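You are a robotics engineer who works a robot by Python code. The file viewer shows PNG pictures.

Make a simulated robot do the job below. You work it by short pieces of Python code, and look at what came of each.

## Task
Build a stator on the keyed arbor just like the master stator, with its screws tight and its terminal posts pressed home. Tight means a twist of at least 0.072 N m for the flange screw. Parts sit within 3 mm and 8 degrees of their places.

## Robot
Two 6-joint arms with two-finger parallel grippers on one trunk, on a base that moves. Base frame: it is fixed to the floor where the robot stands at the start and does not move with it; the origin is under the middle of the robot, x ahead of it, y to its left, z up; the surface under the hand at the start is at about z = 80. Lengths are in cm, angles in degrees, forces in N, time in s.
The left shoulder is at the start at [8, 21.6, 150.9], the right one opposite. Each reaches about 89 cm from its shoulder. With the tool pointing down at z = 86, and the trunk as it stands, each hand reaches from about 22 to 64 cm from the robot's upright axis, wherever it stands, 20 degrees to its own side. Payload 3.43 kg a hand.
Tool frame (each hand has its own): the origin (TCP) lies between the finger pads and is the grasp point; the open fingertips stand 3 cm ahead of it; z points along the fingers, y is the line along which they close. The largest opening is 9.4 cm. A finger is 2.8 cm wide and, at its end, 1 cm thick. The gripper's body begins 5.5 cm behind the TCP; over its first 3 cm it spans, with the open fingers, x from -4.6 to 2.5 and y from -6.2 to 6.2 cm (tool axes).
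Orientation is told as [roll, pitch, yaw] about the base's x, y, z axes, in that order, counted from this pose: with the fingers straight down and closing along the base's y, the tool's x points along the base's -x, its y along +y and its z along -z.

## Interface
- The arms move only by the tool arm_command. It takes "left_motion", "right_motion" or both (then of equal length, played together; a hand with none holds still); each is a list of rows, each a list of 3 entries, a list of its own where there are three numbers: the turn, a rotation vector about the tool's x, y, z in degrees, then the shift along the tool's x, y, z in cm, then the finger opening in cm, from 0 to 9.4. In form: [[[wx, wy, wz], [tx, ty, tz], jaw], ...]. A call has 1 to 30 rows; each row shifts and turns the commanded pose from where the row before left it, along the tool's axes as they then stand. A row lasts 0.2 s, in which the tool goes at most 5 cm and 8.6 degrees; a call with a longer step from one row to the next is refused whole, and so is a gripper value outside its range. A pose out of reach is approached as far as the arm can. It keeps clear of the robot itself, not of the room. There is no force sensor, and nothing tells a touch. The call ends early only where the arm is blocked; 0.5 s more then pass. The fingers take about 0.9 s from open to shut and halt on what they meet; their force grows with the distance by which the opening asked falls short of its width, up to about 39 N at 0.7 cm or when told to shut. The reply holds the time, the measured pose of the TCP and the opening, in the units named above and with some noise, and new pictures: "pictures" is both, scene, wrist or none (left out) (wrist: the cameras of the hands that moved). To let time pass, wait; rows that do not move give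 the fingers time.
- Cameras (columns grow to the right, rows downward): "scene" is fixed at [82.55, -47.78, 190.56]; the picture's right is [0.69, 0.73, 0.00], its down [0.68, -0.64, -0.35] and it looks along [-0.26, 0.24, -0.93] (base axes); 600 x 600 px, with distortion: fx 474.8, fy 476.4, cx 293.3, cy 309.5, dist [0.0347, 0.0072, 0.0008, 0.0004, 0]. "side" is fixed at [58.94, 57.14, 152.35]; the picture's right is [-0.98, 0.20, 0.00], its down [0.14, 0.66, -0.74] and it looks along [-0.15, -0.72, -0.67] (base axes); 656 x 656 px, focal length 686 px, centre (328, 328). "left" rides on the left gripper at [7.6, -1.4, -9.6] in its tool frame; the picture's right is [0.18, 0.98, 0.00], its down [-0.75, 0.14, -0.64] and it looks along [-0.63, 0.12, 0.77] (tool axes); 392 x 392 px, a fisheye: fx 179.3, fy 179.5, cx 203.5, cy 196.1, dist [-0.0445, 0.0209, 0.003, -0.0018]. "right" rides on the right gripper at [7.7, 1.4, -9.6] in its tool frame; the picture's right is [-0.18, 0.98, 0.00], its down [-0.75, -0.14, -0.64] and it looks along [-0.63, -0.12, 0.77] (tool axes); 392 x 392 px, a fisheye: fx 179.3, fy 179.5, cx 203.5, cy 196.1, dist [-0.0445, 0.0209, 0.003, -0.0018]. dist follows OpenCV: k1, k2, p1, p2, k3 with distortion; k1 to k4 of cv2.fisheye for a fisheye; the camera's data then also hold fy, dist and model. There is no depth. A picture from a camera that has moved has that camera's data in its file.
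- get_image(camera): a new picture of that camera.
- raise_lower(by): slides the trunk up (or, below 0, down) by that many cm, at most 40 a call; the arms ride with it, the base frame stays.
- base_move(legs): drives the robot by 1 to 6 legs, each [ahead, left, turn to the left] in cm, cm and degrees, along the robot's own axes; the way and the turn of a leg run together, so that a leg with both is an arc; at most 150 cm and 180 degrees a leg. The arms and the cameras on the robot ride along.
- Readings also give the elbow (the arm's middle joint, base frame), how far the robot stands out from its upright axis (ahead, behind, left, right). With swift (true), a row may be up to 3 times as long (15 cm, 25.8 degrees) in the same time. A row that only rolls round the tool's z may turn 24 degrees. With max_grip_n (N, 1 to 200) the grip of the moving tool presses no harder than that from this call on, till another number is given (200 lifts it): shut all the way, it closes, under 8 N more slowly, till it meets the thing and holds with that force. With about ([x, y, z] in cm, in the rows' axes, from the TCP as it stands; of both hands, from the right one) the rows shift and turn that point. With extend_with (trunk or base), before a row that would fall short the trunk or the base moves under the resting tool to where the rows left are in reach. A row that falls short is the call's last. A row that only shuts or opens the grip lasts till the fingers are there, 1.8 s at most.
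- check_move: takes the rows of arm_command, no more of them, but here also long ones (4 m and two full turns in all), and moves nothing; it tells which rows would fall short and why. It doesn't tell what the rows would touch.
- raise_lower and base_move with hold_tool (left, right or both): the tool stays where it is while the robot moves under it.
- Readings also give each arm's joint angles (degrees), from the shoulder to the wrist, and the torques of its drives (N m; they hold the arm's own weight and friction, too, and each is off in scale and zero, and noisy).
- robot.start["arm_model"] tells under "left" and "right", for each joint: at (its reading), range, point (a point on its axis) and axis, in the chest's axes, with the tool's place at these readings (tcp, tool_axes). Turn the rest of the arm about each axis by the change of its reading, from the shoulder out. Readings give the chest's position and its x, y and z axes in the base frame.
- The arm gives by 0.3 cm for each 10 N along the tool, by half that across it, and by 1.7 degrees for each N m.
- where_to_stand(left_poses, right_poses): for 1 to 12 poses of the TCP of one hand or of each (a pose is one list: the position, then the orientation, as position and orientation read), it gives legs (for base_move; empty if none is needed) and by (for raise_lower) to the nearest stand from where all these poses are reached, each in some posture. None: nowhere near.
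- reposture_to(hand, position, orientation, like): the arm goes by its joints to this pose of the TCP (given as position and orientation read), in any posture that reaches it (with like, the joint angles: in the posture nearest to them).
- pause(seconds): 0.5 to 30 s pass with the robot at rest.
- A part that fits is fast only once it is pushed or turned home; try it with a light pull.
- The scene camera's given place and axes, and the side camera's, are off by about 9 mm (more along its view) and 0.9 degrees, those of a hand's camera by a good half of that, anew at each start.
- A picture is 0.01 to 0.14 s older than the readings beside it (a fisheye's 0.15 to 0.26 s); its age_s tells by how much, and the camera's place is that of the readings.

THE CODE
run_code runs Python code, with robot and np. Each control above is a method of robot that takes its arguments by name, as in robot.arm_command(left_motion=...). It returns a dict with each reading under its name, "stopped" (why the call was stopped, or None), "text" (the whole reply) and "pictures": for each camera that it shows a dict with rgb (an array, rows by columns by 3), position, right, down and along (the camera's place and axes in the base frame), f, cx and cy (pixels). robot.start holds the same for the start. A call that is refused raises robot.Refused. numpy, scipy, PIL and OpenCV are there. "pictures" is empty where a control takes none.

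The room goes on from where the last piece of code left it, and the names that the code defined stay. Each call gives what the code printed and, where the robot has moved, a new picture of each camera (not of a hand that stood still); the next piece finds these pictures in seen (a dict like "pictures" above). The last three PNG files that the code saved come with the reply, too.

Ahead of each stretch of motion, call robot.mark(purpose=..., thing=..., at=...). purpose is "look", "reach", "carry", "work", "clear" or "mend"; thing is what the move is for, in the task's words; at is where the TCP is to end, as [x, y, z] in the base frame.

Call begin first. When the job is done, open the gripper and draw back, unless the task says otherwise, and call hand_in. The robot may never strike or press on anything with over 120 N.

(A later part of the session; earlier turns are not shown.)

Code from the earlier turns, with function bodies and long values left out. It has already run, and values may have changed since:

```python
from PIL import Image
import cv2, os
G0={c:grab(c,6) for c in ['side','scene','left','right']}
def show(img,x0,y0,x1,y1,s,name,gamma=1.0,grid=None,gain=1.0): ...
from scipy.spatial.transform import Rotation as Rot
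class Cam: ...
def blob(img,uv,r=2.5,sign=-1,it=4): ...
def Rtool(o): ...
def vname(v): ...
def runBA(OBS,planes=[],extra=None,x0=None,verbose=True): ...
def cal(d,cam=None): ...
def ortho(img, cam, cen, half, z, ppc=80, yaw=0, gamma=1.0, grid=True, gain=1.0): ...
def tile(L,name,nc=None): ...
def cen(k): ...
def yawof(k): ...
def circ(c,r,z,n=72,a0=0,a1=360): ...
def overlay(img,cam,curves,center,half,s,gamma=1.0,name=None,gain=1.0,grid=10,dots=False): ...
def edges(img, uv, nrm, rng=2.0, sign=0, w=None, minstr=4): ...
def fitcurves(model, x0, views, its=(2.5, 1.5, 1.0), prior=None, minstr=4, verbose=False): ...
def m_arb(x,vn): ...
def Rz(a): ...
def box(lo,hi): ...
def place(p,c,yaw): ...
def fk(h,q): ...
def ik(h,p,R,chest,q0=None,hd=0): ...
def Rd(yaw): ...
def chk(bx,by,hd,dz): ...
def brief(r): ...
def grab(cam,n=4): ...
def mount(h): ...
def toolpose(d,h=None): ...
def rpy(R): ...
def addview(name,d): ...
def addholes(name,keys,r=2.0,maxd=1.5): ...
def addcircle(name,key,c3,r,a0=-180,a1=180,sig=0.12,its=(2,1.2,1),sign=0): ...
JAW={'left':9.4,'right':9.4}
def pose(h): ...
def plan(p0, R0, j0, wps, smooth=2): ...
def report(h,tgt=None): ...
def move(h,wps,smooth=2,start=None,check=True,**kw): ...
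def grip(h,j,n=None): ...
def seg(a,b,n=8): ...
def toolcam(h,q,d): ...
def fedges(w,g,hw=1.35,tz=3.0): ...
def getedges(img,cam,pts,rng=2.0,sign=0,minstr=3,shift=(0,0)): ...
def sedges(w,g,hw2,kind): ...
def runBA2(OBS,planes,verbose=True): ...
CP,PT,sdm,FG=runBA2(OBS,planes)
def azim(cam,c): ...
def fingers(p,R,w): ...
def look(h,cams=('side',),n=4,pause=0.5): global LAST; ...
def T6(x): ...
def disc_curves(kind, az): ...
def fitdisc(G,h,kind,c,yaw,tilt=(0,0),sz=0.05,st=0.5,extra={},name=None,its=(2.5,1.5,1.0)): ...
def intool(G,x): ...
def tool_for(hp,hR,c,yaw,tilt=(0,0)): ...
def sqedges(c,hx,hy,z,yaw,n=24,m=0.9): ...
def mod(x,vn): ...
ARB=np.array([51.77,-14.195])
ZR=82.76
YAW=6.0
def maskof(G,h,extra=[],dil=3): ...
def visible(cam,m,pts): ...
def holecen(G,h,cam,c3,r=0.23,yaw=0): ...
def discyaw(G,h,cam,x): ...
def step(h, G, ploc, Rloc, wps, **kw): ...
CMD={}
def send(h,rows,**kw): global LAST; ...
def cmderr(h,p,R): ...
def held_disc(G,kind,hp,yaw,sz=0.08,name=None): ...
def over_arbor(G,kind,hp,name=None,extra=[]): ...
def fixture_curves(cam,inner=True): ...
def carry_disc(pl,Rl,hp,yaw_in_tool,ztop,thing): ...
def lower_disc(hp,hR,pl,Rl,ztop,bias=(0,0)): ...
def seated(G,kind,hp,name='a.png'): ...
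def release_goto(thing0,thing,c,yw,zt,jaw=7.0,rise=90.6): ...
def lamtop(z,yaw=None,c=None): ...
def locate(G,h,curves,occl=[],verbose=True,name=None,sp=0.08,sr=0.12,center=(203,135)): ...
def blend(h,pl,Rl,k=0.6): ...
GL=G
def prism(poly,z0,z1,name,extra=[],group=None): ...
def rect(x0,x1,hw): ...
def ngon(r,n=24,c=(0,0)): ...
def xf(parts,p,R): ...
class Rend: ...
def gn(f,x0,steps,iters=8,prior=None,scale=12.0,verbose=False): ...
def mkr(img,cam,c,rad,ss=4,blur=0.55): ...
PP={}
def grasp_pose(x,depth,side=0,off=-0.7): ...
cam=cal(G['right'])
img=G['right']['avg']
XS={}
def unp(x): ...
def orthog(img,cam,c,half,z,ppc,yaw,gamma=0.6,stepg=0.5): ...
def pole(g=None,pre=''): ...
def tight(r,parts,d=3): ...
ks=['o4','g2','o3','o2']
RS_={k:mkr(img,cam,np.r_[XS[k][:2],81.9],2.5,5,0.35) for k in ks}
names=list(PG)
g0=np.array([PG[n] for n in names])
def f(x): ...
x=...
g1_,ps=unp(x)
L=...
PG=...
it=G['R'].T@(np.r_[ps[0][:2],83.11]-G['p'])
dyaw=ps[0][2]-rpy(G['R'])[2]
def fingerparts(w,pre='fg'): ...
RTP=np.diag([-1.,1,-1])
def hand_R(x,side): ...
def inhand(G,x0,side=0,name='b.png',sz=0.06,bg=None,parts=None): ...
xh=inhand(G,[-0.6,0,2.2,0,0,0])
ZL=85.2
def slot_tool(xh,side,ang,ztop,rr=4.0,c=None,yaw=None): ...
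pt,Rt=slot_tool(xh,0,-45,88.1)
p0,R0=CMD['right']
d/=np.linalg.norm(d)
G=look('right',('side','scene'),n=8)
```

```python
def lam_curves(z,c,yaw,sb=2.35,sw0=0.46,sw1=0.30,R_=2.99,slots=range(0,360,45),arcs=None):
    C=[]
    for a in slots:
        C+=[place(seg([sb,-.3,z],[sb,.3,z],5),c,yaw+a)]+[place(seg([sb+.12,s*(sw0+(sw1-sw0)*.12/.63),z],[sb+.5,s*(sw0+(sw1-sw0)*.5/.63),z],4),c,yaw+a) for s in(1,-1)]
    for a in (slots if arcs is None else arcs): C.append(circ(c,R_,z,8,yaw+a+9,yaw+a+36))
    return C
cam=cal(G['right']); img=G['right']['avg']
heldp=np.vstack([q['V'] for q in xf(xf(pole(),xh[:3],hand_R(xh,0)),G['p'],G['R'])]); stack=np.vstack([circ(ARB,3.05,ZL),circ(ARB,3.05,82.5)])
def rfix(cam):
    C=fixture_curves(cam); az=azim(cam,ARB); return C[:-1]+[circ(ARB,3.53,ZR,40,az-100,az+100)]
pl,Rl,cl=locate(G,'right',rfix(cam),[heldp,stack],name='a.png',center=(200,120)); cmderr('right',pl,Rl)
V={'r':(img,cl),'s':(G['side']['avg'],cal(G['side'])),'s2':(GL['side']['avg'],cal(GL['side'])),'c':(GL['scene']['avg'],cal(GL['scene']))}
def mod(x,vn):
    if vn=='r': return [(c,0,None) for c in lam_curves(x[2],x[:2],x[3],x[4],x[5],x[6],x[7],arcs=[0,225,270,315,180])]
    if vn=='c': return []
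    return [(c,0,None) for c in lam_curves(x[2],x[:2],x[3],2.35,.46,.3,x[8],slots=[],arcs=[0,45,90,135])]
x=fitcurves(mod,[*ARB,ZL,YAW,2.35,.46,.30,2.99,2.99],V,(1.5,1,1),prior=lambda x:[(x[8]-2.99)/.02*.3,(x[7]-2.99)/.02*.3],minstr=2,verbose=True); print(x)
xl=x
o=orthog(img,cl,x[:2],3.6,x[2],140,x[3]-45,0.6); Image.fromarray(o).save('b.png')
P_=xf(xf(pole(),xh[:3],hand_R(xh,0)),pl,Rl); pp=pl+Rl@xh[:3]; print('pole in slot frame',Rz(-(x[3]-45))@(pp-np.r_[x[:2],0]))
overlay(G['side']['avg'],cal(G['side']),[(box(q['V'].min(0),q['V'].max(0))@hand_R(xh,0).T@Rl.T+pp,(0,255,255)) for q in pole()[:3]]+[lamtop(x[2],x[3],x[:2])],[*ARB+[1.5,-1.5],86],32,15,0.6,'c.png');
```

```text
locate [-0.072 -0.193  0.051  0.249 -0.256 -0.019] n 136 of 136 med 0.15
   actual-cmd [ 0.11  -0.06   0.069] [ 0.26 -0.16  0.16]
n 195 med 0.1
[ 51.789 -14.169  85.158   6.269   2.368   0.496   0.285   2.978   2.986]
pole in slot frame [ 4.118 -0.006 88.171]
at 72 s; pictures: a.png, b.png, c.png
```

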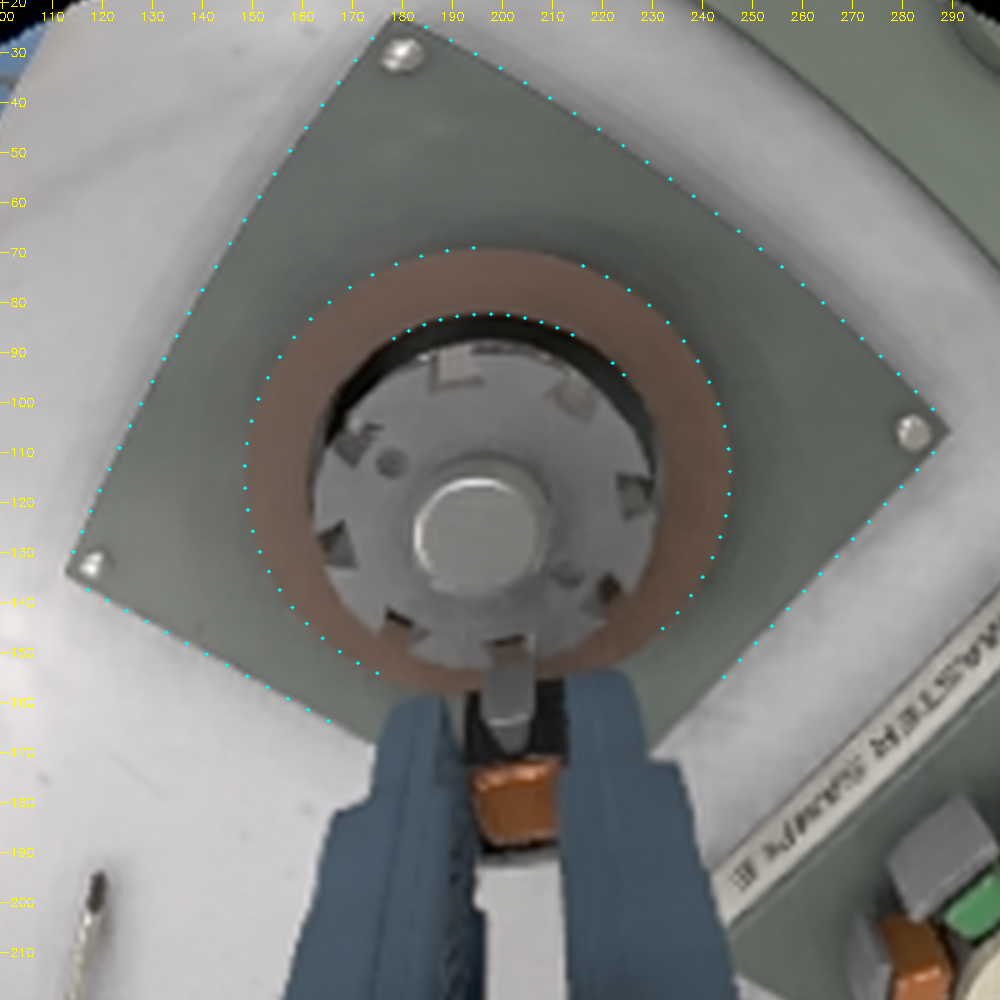

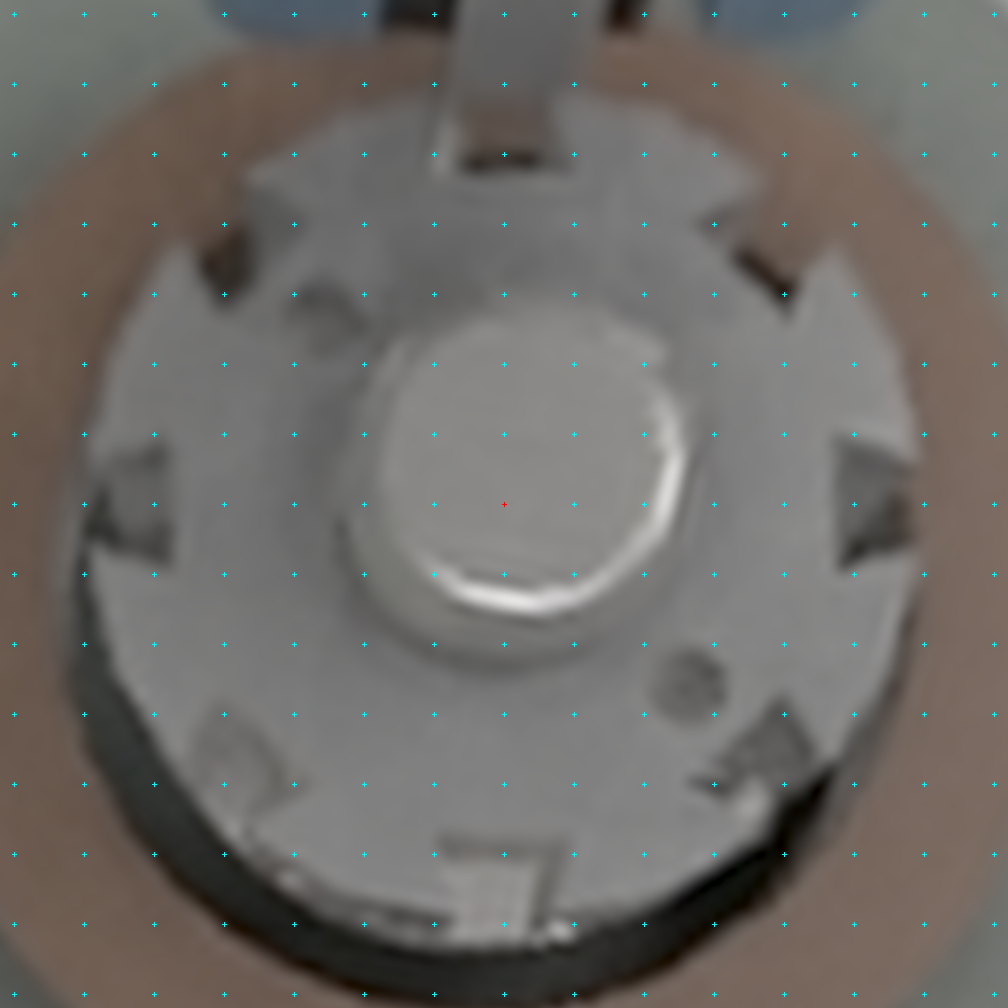

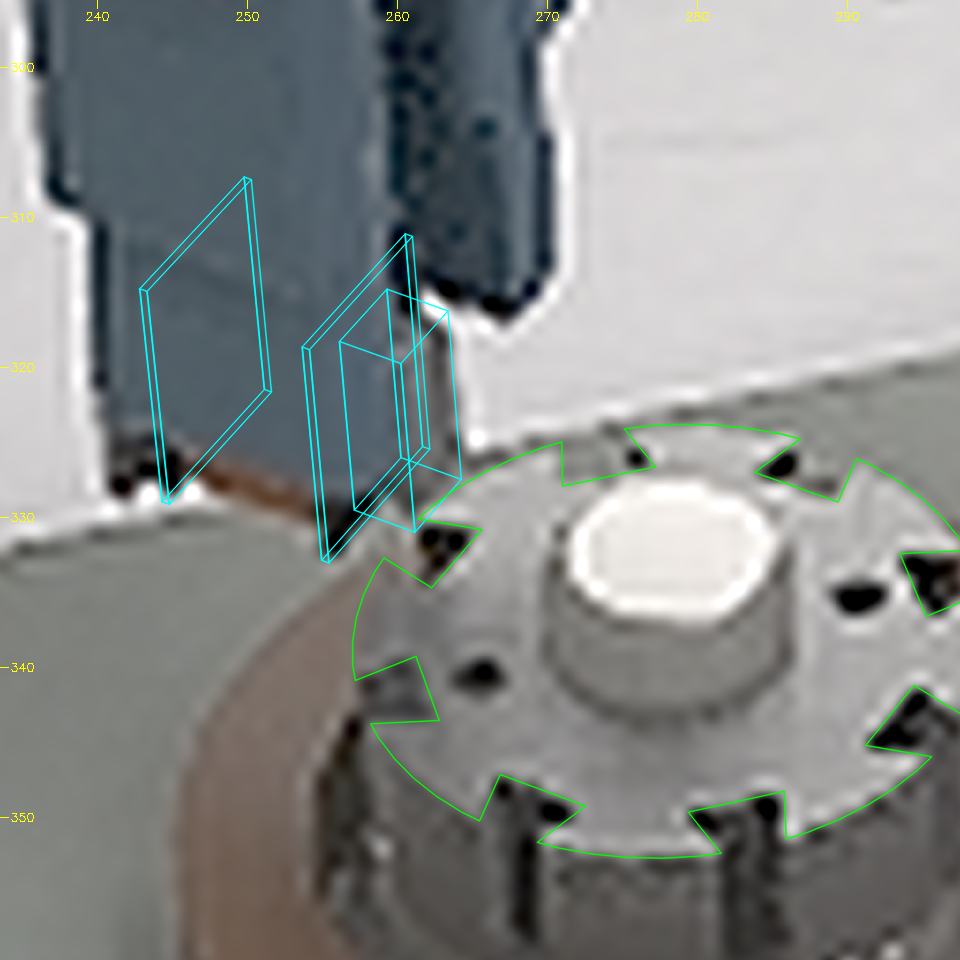

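```python
ZL=85.16; LC=xl[:2].copy(); LY=xl[3]; RR=4.01
def pole_state(xh,side,pl,Rl,ang):
    Rp=Rl@hand_R(xh,side); pp=pl+Rl@xh[:3]; Q=Rz(-(LY+ang)); tip=Q@(pp+Rp@[-1.3,0,-2.4]-np.r_[LC,0])+[1.3,0,2.4]
    print('pole (by its dovetail end) r,t,ztop',tip,'tilt/yaw',Rot.from_matrix(Q@Rp).as_euler('xyz',degrees=True).round(2)); return tip
pole_state(xh,0,pl,Rl,-45)
p0,R0=blend('right',pl,Rl,0.85)
pt,Rt=slot_tool(xh,0,-45,ZL+2.4-0.45,RR,LC,LY)
move('right',[(pt+[0,0,0.75],Rt,0,0.2),(pt+[0,0,0.7],Rt,0,0.2),(pt,Rt,0,0.2)],smooth=1,start=(p0,R0))
G=look('right',('side',),n=6); GP4=G
def at_slot(G,xh,side,ang,occl=[],name='a.png'):
    cam=cal(G['right']); heldp=np.vstack([q['V'] for q in xf(xf(pole(),xh[:3],hand_R(xh,side)),G['p'],G['R'])])
    pl,Rl,cl=locate(G,'right',rfix(cam),[heldp,stack]+occl); cmderr('right',pl,Rl); pole_state(xh,side,pl,Rl,ang)
    r=mkr(G['right']['avg'],cl,pl+Rl@(xh[:3]+[0.8,0,1.5]),3.3,4,0.35); r.lines=True
    r.base=r.labels(xf(fingerparts(G['w']),pl,Rl)+lamparts()); tile(r.pic(xf(xf(pole(),xh[:3],hand_R(xh,side)),pl,Rl),7,0.6),name)
    return pl,Rl,cl
def lamparts(z=None):
    z=ZL if z is None else z; P_=[prism(ngon(2.37/np.cos(np.pi/8)*np.cos(np.pi/8)**.5,8)@Rz(22.5)[:2,:2].T,83.07,z,'lamc')]
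    for a in range(0,360,45):
        poly=np.vstack([[[2.37,.49],[2.965,.285]],circ([0,0],2.98,0,5,11,34)[:,:2],np.array([[2.965,-.285],[2.37,-.49]])@Rz(45)[:2,:2].T,[[2.0*np.cos(np.pi/8),2.0*np.sin(np.pi/8)]]])
        P_.append(prism(poly@Rz(a)[:2,:2].T,83.07,z,'lam%d'%a))
    for q in P_: q['lab']=['lamtop' if l.endswith('t') else l for l in q['lab']]
    P_=xf(P_,np.r_[LC,0],Rz(LY)); P_+=xf([prism(ngon(1.13,24),82.5,86.23,'arb',group=6),prism(ngon(4.88,36),81.3,ZR,'ring',group=9)],np.r_[ARB,0],np.eye(3))
    return P_
pl,Rl,cl=at_slot(G,xh,0,-45)
```

```text
pole (by its dovetail end) r,t,ztop [ 4.122  0.001 88.169] tilt/yaw [ 0.11 -0.08 -0.11]
t 74.4 right pose [ 54.4   -16.253  89.325] [ -0.03   0.04 -38.27] read [54.33, -16.31, 89.44] [0.0, 0.0, -38.3] w 1.79 err [-0.063  0.035 -0.057]
   q [-35.9, 13.9, 0.0, 79.8, 0.0, -93.7, 86.2] tq [-0.88, 15.37, -0.07, 7.24, -0.21, -0.02, 0.28] chest [12.56, -29.76, 145.82]
look t 74.9 right [ 54.403 -16.252  89.326] [ -0.03   0.03 -38.24] w 1.79 tq [-0.62, 15.11, -0.06, 7.16, -0.1, 0.07, 0.28]
locate [ 0.046 -0.065  0.104  0.256 -0.244  0.013] n 143 of 143 med 0.14
   actual-cmd [-0.014 -0.03   0.048] [ 0.25 -0.2  -0.12]
pole (by its dovetail end) r,t,ztop [ 4.017 -0.004 87.158] tilt/yaw [ 0.12 -0.11 -0.12]
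at 75 s; pictures: scene, right, side, a.png
```

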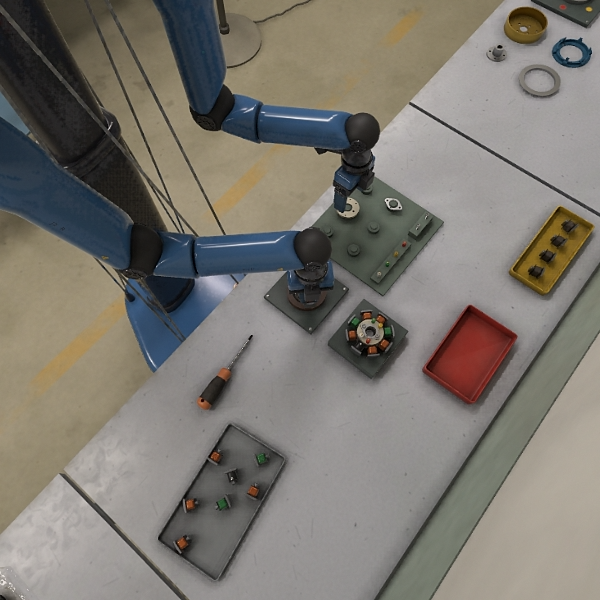

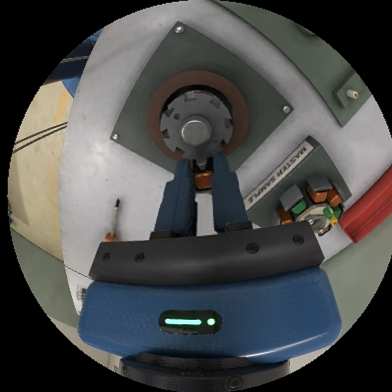

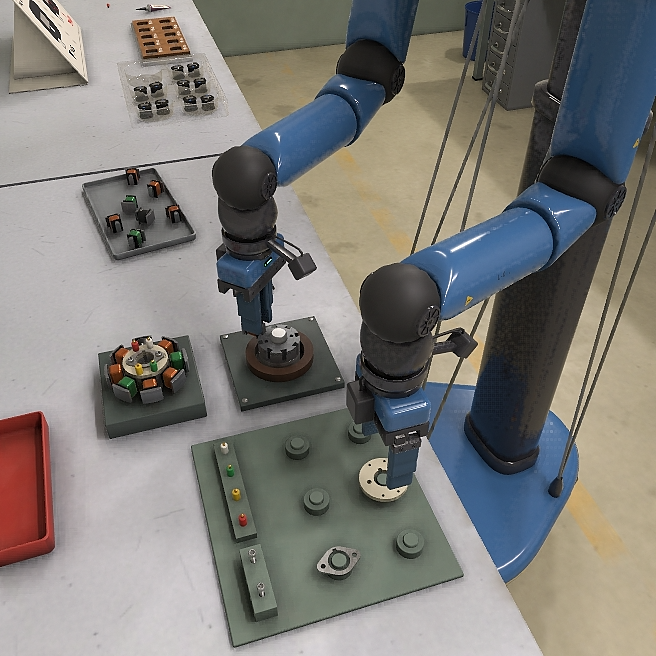

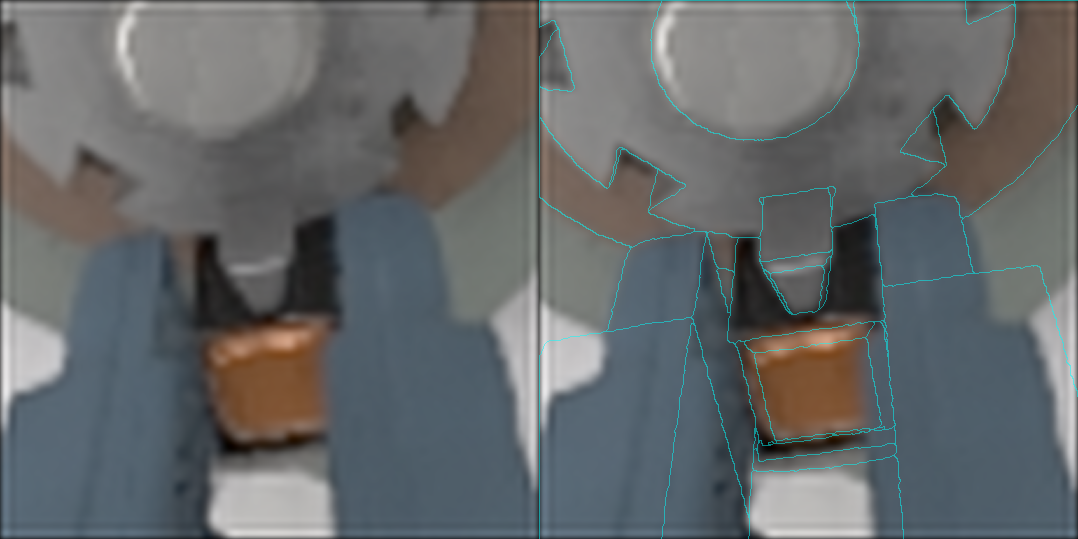

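```python
p0,R0=blend('right',pl,Rl,0.3)
move('right',[(np.r_[p0[:2],88.32],R0,0,0.3)],smooth=1,start=(p0,R0))
LAST=robot.pause(seconds=0.5); print(LAST['right_joint torques'])
Gb=look('right',(),n=2,pause=0)
robot.mark(purpose='clear',thing='orange pole',at=[*p0[:2],88.32])
grip('right',2.7)
G=look('right',('side',),n=6); GP5=G
cam=cal(G['right']); pl,Rl,cl=locate(G,'right',rfix(cam),[stack,place(box([2.3,-1.5,82.7],[5.5,1.5,86.2]),LC,LY-45)]); cmderr('right',pl,Rl)
def seatedpole(ang,dz=0,pre=''): return xf(pole(pre=pre),np.r_[LC,ZL+0.29+dz]+Rz(LY+ang)@[RR,0,0],Rz(LY+ang))
r=mkr(G['right']['avg'],cl,np.r_[LC,85]+Rz(LY-45)@[3.3,0,0],3.3,4,0.35); r.lines=True; r.base=r.labels(xf(fingerparts(G['w']),pl,Rl)+lamparts())
r2=mkr(G['side']['avg'],cal(G['side']),np.r_[LC,85]+Rz(LY-45)@[3.3,0,0],4,4,0.35); r2.lines=True; r2.base=r2.labels(xf(fingerparts(G['w']),pl,Rl)+lamparts())
tile(r.pic(seatedpole(-45),7,0.6)+r2.pic(seatedpole(-45),9,0.6),'a.png',2)
```

```text
t 76.0 right pose [ 54.401 -16.278  88.463] [  0.07  -0.04 -38.26] read [54.42, -16.26, 88.33] [0.0, -0.1, -38.4] w 1.79 err [-0.057  0.018  0.143]
   q [-36.0, 14.0, 0.0, 77.8, -0.1, -91.8, 86.3] tq [-1.31, 13.83, -0.11, 6.84, 0.28, 0.05, 0.3] chest [12.57, -29.81, 145.82]
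[-0.49, 15.59, -0.06, 7.0, -0.21, 0.1, 0.27]
look t 76.5 right [ 54.472 -16.172  88.275] [  0.08   0.02 -38.28] w 1.79 tq [-0.49, 15.59, -0.06, 7.0, -0.21, 0.1, 0.27]
t 77.3 right pose [ 54.444 -16.145  88.172] [ -0.36   0.05 -38.27] read [54.48, -16.15, 88.32] [-0.4, -0.1, -38.3] w 2.71 
   q [-36.0, 14.3, 0.0, 77.2, -0.1, -91.9, 86.3] tq [-0.21, 14.12, -0.06, 7.03, -0.3, 0.02, 0.26] chest [12.5, -29.72, 145.83]
look t 77.8 right [ 54.46  -16.166  88.16 ] [ -0.36   0.07 -38.28] w 2.71 tq [-0.24, 14.5, -0.09, 6.68, -0.31, 0.0, 0.27]
locate [-0.019 -0.133  0.152  0.256 -0.217  0.047] n 140 of 140 med 0.13
   actual-cmd [-0.017 -0.002 -0.007] [-0.06  0.12 -0.09]
at 78 s; pictures: scene, right, side, a.png
```

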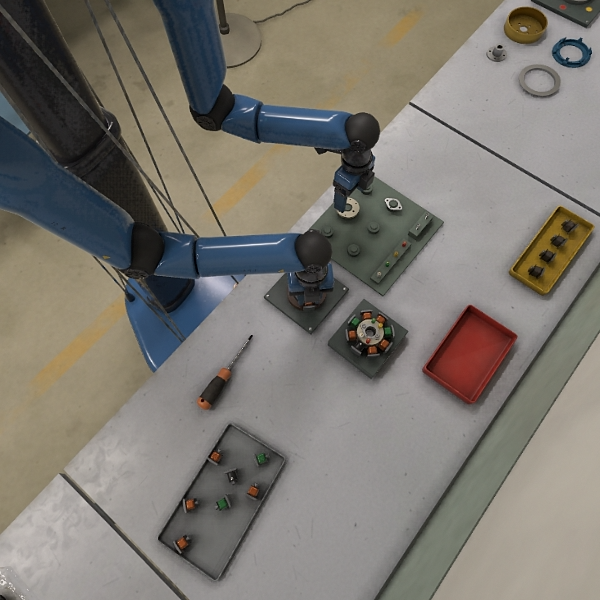

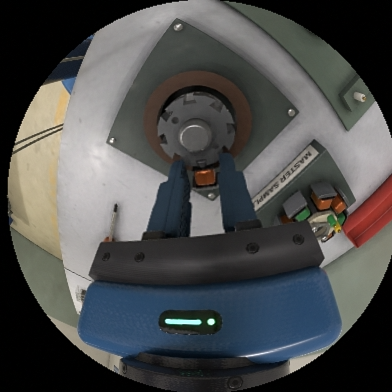

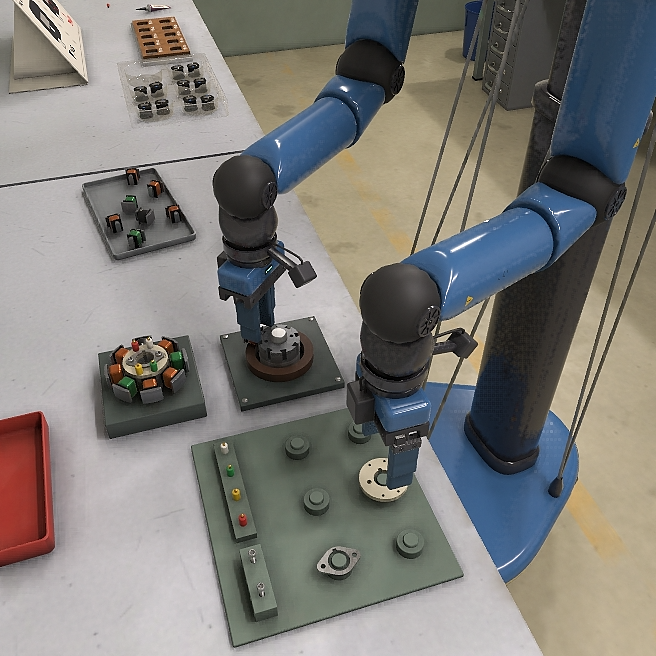

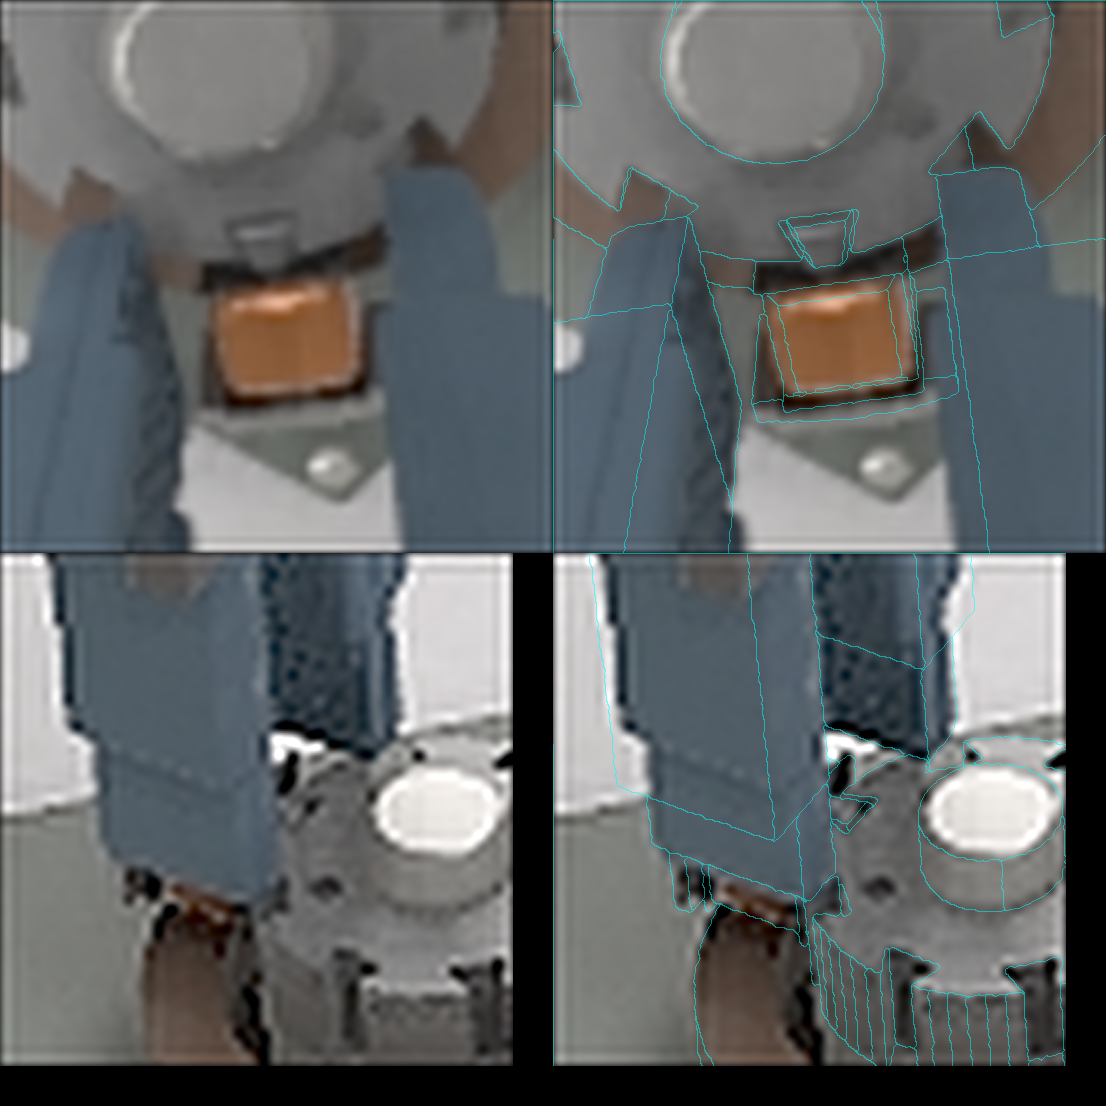

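```python
def remount(h,rv_tool,pivot=np.array([0,0,2.5])):
    d=G0[h]; c=toolcam(h,CP[h],d); Q=Rot.from_rotvec(np.radians(rv_tool)).as_matrix(); pos=pivot+Q@(c.pos-pivot); R=Q@c.R
    mp,mR=mount(h); CP[h]=np.r_[mR.T@(pos-mp),np.degrees(Rot.from_matrix(mR.T@R).as_rotvec())]; print(h,CP[h])
remount('right',Rd(-38.3).T@np.array([0.255,-0.24,0])); remount('left',Rd(6).T@np.array([0.18,-0.12,0]))
CMD['right']=(CMD['right'][0],Rot.from_rotvec(np.radians([-.22,.2,0])).as_matrix()@CMD['right'][1])
for k,p in zip(ks,ps): PP[k]=np.array([p[0]+.05,p[1]-.05,83.11,p[2]])
for k in PP: PP[k][2]=83.11
DONE={-45:'o4'}
def camat(h,d,p,R):
    c=toolcam(h,CP[h],d); return Cam(d,p+R@c.pos,R@c.R)
def yaw_now(h):
    q=LAST[h+'_joint angles']; y=12-q[0]-q[6] if h=='right' else 12+q[0]+q[6]; y0=rpy(CMD[h][1])[2]; return y0+360*round((y-y0)/360)
def travel(h,pts,y0,y1,jaws,vs,f0=0.08,f1=0.88,wmax=8.3,**kw):
    # flowing path through pts; the yaw goes from y0 to y1 over the part f0..f1 of the way
    p0,R0=CMD[h]; Ps=[p0]+[np.array(p,float) for p in pts]; Js=[JAW[h]]+[JAW[h] if j is None else j for j in jaws]
    T=np.r_[0,np.cumsum([np.linalg.norm(b-a)/v for a,b,v in zip(Ps[:-1],Ps[1:],vs)])]
    ta,tb=(T[1],T[-2]) if len(T)>3 else (0,T[-1]); need=abs(y1-y0)/wmax
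    if need>tb-ta:
        k=need/(tb-ta); T=np.where(T<=ta,T,np.where(T>=tb,T+need-(tb-ta),ta+(T-ta)*k)); tb=ta+need
    n=int(np.ceil(T[-1])); t=np.linspace(0,T[-1],n+1); e0=R0@Rd(y0).T; ev=Rot.from_matrix(e0).as_rotvec(); tilt=kw.pop('tilt',np.zeros(3))
    wps=[]
    for ti in t[1:]:
        s=np.clip((ti-ta)/(tb-ta),0,1); p=[np.interp(ti,T,[q[i] for q in Ps]) for i in range(3)]
        wps.append((p,Rot.from_rotvec(ev*(1-s)+tilt*s).as_matrix()@Rd(y0+(y1-y0)*s),float(np.interp(ti,T,Js)),99,99))
    return move(h,wps,start=(p0,R0),**kw)
def go_pole(k,side,name):
    x=PP[k]; pg,_=grasp_pose(x,-0.8,off=-0.6); y1=x[3]+side; y1=(y1+185)%360-185
    robot.mark(purpose='reach',thing=name,at=(pg-[0,0,1.6]).tolist())
    p0=CMD['right'][0]; d=pg-p0; d[2]=0; d/=np.linalg.norm(d)
    travel('right',[np.r_[p0[:2],90.6],np.r_[(p0+4*d)[:2],91.6],pg-3*d+[0,0,3],pg+[0,0,1.2],pg],yaw_now('right'),y1,[None,None,3.2,3.2,3.2],[1.3,3.0,4.6,2.6,1.0])
    G=look('right',('side',),n=6); p=(G['p']+2*CMD['right'][0])/3; R=CMD['right'][1]; cam=camat('right',G['right'],p,R)
    P_=pole() if k!='k' else kpole()
    r=mkr(G['right']['avg'],cam,x[:3]-[0,0,1.2],2.5,5,0.35); r.base=r.labels(xf(fingerparts(G['w']),p,R)); mk=lambda y:xf(P_,np.r_[y[:2],83.11],Rz(y[2]))
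    y=x[[0,1,3]]; best=min((np.abs(r.resid(mk(y+[a,b,0]))).sum(),a,b) for a in(-.2,0,.2) for b in(-.2,0,.2)); y=y+[best[1],best[2],0]
    y,c=gn(lambda y:r.resid(mk(y)),y,[.04,.04,1.5],scale=6,verbose=True); r.lines=True; tile(r.pic(mk(y),9,0.6),'a.png')
    it=R.T@(np.r_[y[:2],83.11]-p); dy=(y[2]+side-rpy(R)[2]+180)%360-180; print('pole',y,'was',x,'in tool',it,'dyaw',dy); return G,it,dy
def kpole():
    g=dict(PG); g['cw']=0.8; g['cb']=0.45; P_=pole(g); q=P_[3]; q['N']=q['N'][:-2]; q['D']=q['D'][:-2]; q['lab']=q['lab'][:-2]
    return P_+[prism(ngon(0.17,8,(-0.45,0)),-0.05,0.1,'dot',group=8)]
G,it,dy=go_pole('o2',0,'orange pole')
```

```text
right [-0.107 -0.068 -0.317 -0.309  0.474 -0.008]
left [ 0.329  0.407  0.253 -0.214  0.556  0.003]
t 81.3 right pose [ 75.724 -53.441  87.018] [ -0.01  -0.13 -70.46] read [75.65, -53.44, 86.99] [0.0, -0.2, -70.5] w 3.2 err [-0.115 -0.077  0.108]
   q [16.8, 27.5, 0.0, 54.8, -0.2, -82.3, 65.8] tq [-0.65, 17.73, -0.14, 6.9, -0.41, 0.08, 0.34] chest [12.52, -29.73, 145.83]
look t 81.8 right [ 75.74  -53.434  86.972] [  0.    -0.16 -70.44] w 3.2 tq [-0.24, 18.27, -0.12, 7.02, -0.32, 0.0, 0.25]
gn it 2 rms 11.5
pole [ 76.184 -53.956 -69.514] was [ 76.038 -53.929  83.11  -70.582] in tool [-0.662  0.167  3.821] dyaw 1.067756996116998
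at 82 s; pictures: scene, right, side, a.png
```

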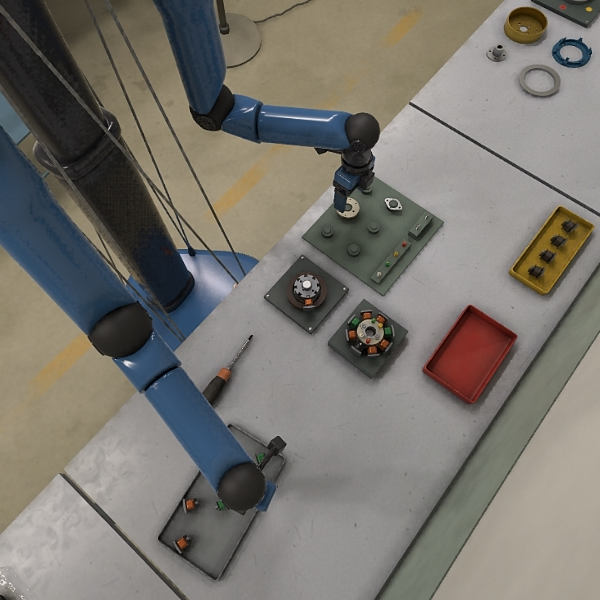

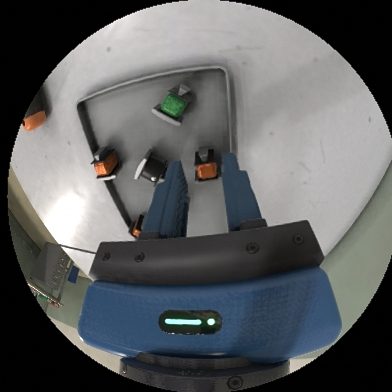

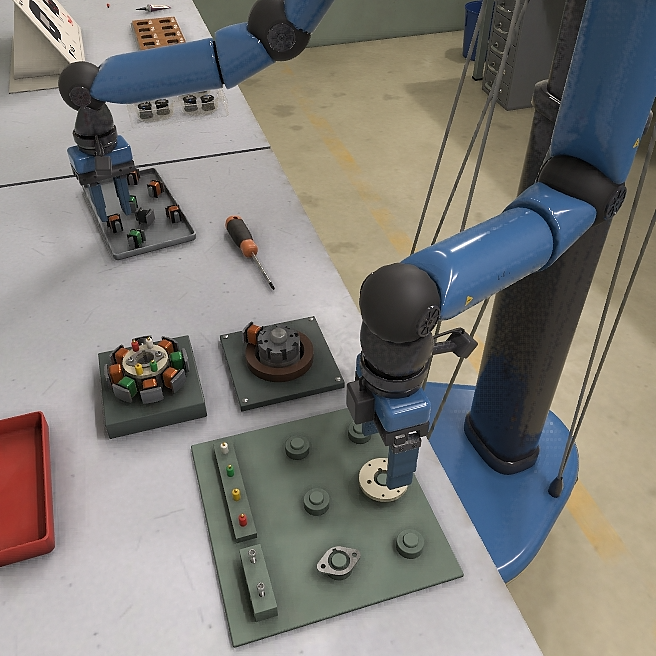

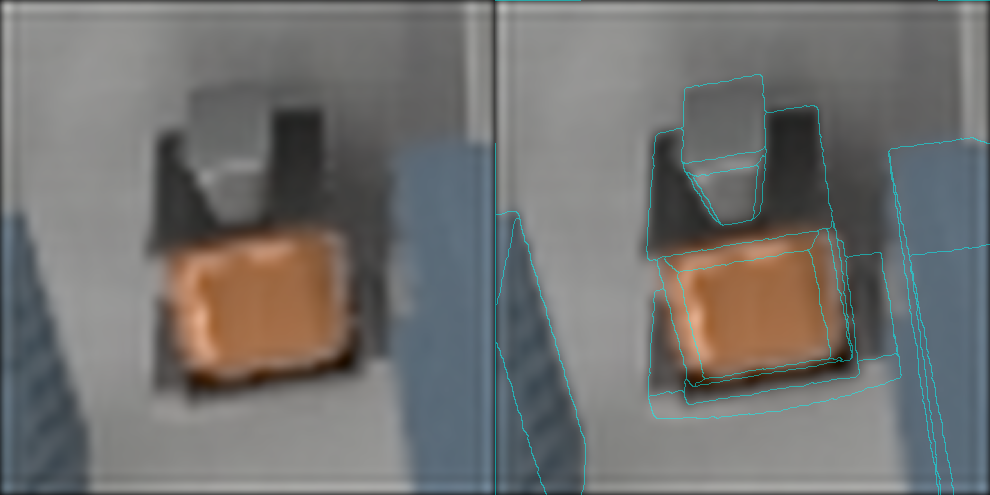

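```python
def pick_carry(k,it,dy,side,ang,name,hover=88.05):
    want=np.array([-0.6 if side==0 else 0.6,0,2.2]); p0,R0=CMD['right']; Rt=Rz(dy)@R0; pt=p0+R0@it-Rt@want
    move('right',[(pt+[0,0,0.9],Rt,2.9,0.8),(pt,Rt,2.7,0.9)],smooth=1,start=(p0,R0))
    grip('right',0.0,15)
    G=look('right',(),n=6)
    if not 1.6<G['w']<2.0: raise RuntimeError('grip width %s'%G['w'])
    xh=inhand(G,[*want,0,0,0],side,parts=kpole() if k=='k' else None)
    pt,Rt=slot_tool(xh,side,ang,hover,RR+0.05,LC,LY); y1=rpy(Rt)[2]; y1=(y1+125)%360-125
    robot.mark(purpose='carry',thing=name,at=pt.tolist())
    p0=CMD['right'][0]; d=p0-pt; d[2]=0; d/=np.linalg.norm(d); u=Rz(LY+ang)@[1,0,0]; high=(u@d<0.3) or len(DONE)>0
    zt=pt[2]+(1.7 if high else 1.0)
    travel('right',[p0+[0,0,3.3],np.r_[(p0-3*d)[:2],91.2],np.r_[(pt+5*d)[:2],zt+.3],np.r_[pt[:2],zt-.2],pt],yaw_now('right'),y1,[0]*5,[1.6,3.3,4.6,2.6,0.8])
    G=look('right',('side',),n=6); return G,xh
def occl(): return [np.vstack([q['V'] for q in seatedpole(a)]) for a in DONE]
G,xh=pick_carry('o2',it,dy,0,0,'orange pole')
pl,Rl,cl=at_slot(G,xh,0,0,occl())
```

```text
t 83.3 right pose [ 75.826 -53.27   85.293] [ -0.15  -0.15 -69.53] read [75.83, -53.4, 85.31] [-0.1, -0.2, -69.5] w 2.7 err [-0.181  0.1    0.004]
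   q [16.7, 29.3, 0.0, 48.8, -0.2, -78.1, 64.9] tq [-0.2, 18.65, -0.16, 6.42, -0.34, 0.02, 0.27] chest [12.53, -29.74, 145.83]
t 84.5 right pose [ 75.838 -53.23   85.282] [ -0.19  -0.13 -69.55] read [75.84, -53.36, 85.3] [-0.2, -0.2, -69.5] w 1.84 
   q [16.6, 29.3, 0.0, 48.8, -0.2, -78.1, 64.9] tq [-0.11, 19.17, -0.11, 6.66, -0.3, 0.01, 0.25] chest [12.55, -29.74, 145.83]
look t 85.0 right [ 75.84  -53.23   85.292] [ -0.18  -0.13 -69.55] w 1.84 tq [-0.17, 18.98, -0.03, 6.55, -0.33, 0.03, 0.27]
gn it 5 rms 4.86
in hand [-0.762 -0.046  2.305 -0.212 -1.436 -0.176]
t 88.9 right pose [ 55.117 -13.727  90.282] [-0.26  0.19  5.67] read [55.08, -13.77, 90.26] [-0.1, 0.1, 5.7] w 1.84 err [ 0.056  0.095 -0.076]
   q [-37.5, 18.0, 0.0, 75.7, -0.1, -93.9, 43.8] tq [-0.14, 15.56, -0.06, 7.26, -0.33, 0.05, 0.28] chest [12.53, -29.73, 145.83]
look t 89.4 right [ 55.118 -13.738  90.283] [-0.25  0.18  5.66] w 1.84 tq [-0.19, 15.91, -0.15, 7.05, -0.33, 0.02, 0.28]
locate [-0.02   0.006  0.085 -0.057 -0.131  0.151] n 135 of 136 med 0.15
   actual-cmd [0.037 0.09  0.01 ] [-0.32  0.02 -0.25]
pole (by its dovetail end) r,t,ztop [ 4.102  0.061 88.06 ] tilt/yaw [ 1.11 -0.12 -0.25]
at 89 s; pictures: scene, right, side, b.png, a.png
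```

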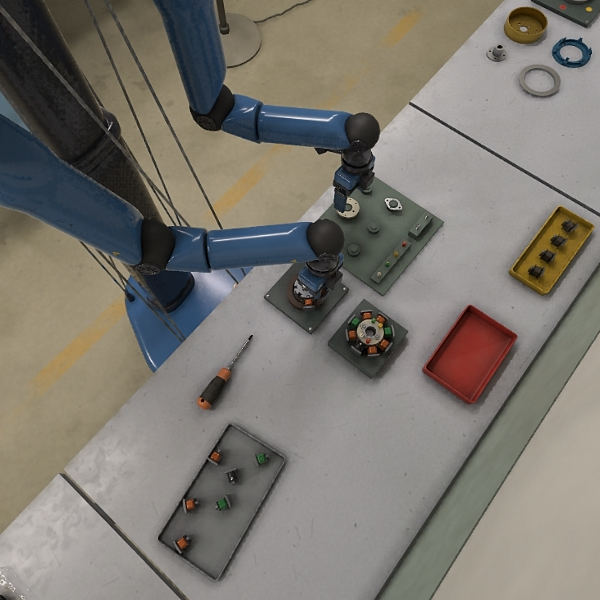

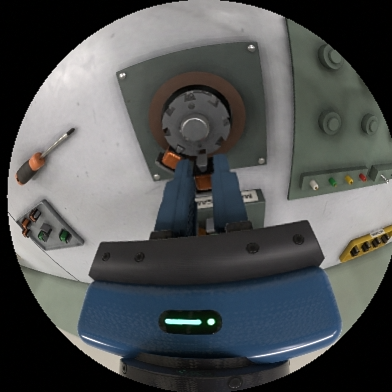

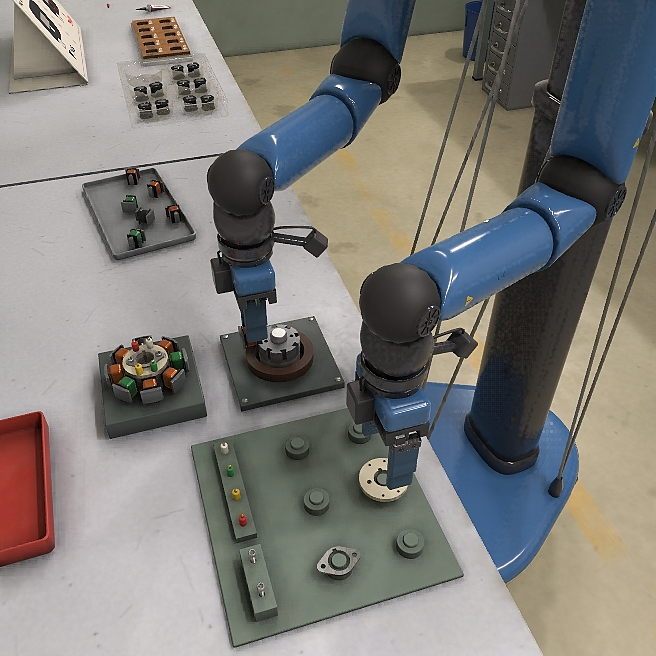

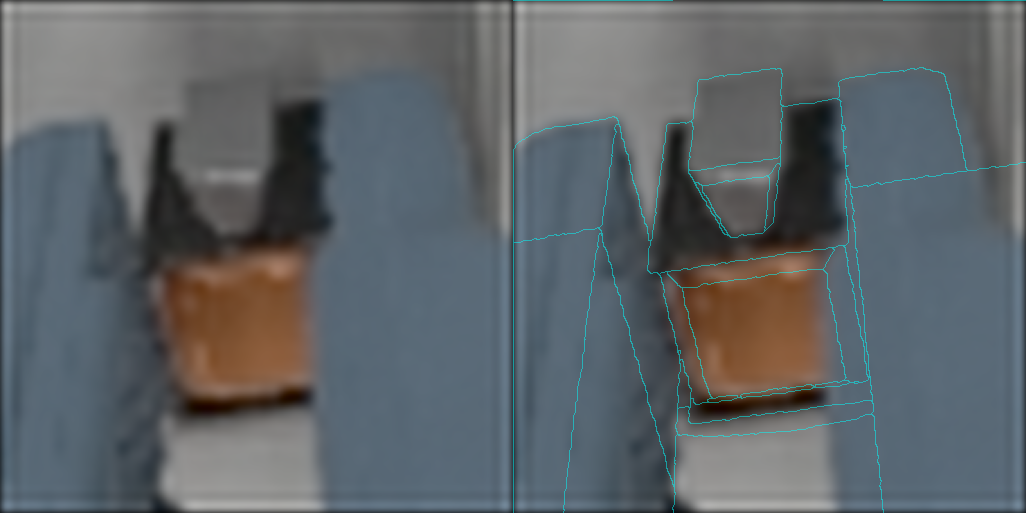

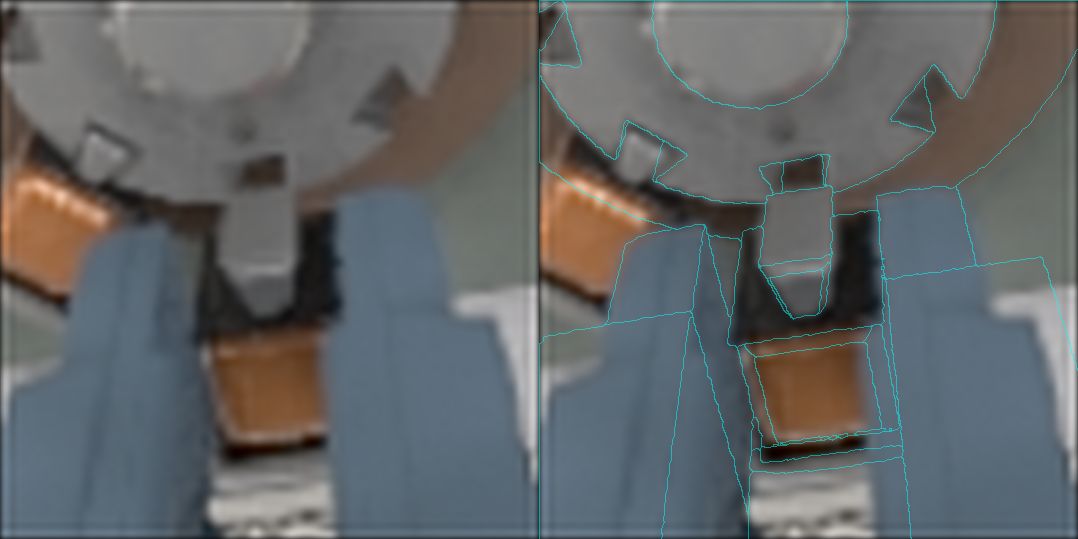

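```python
def insert_pole(k,xh,side,ang,pl,Rl,name,rr=None):
    rr=rr or RR; P_=kpole() if k=='k' else pole()
    p0,R0=blend('right',pl,Rl,0.8)
    pt,Rt=slot_tool(xh,side,ang,ZL+2.4-0.5,rr,LC,LY); Rt=Rot.from_rotvec(0.6*Rot.from_matrix(Rt@R0.T).as_rotvec()).as_matrix()@R0
    move('right',[(pt+[0,0,0.8],Rt,0,0.2),(pt+[0,0,0.75],Rt,0,0.2),(pt,Rt,0,0.2)],smooth=1,start=(p0,R0))
    G=look('right',(),n=4); pl,Rl,cl=at_slot(G,xh,side,ang,occl(),'b.png'); ez=(pl-CMD['right'][0])[2]
    bg=xf(xf(lamparts()+[q for a in DONE for q in seatedpole(a,pre='n%d'%a)],-pl,np.eye(3)),np.zeros(3),Rl.T)
    x2=inhand(G,xh,side,None,sz=0.15,bg=bg,parts=P_)
    if ez>0.16 or abs(x2[2]-xh[2])>0.13 or abs(x2[5]-xh[5])>2.5: print('NOT FREE'); return None
    p0,R0=blend('right',pl,Rl,0.3); nb=any((a-ang)%360 in(45,315) for a in DONE); zt=88.58 if nb else 88.32
    move('right',[(np.r_[p0[:2],zt],R0,0,0.3)],smooth=1,start=(p0,R0))
    robot.mark(purpose='clear',thing=name,at=[*p0[:2],zt])
    grip('right',2.7); return check_seat(k,ang)
def check_seat(k,ang):
    G=look('right',('side',),n=4); cam=cal(G['right'])
    pl,Rl,cl=locate(G,'right',rfix(cam),[stack,place(box([2.3,-1.5,82.7],[5.5,1.5,86.4]),LC,LY+ang)]+occl()); cmderr('right',pl,Rl)
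    base=xf(fingerparts(G['w']),pl,Rl)+lamparts()+[q for a in DONE for q in seatedpole(a,pre='n%d'%a)]; P_=kpole() if k=='k' else pole()
    mk=lambda dz:xf(P_,np.r_[LC,ZL+0.29+dz]+Rz(LY+ang)@[RR,0,0],Rz(LY+ang))
    r=mkr(G['right']['avg'],cl,np.r_[LC,85]+Rz(LY+ang)@[3.6,0,0],2.9,4,0.35); r.lines=True; r.base=r.labels(base)
    dzs=np.arange(-0.2,1.3,0.1); cs=[np.abs(r.resid(mk(dz))).mean() for dz in dzs]; print('seat dz',dzs[np.argmin(cs)].round(2),np.round(cs,2))
    tile(r.pic(mk(0),8,0.6),'a.png',2); DONE[ang]=k; return G
G=insert_pole('o2',xh,0,0,pl,Rl,'orange pole')
```

```text
t 91.4 right pose [ 54.962 -13.771  89.373] [-0.03 -0.02  6.  ] read [54.9, -13.85, 89.25] [-0.1, 0.0, 6.1] w 1.84 err [-0.05   0.056  0.005]
   q [-37.5, 17.7, 0.0, 74.3, -0.1, -92.0, 43.4] tq [0.06, 16.2, -0.26, 6.93, -0.27, -0.08, 0.31] chest [12.52, -29.74, 145.83]
look t 91.9 right [ 54.97  -13.753  89.382] [-0.02 -0.01  5.98] w 1.84 tq [-0.07, 15.67, -0.1, 7.12, -0.33, 0.02, 0.27]
locate [ 0.102 -0.081 -0.005 -0.222  0.03   0.13 ] n 136 of 136 med 0.12
   actual-cmd [ 0.061 -0.007  0.009] [-0.14  0.01  0.13]
pole (by its dovetail end) r,t,ztop [ 4.066 -0.034 87.07 ] tilt/yaw [ 1.2  -0.13  0.06]
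gn it 3 rms 4.67
in hand [-0.932 -0.055  2.508  0.479  0.208 -0.566]
NOT FREE
at 92 s; pictures: scene, right, side, b.png
```

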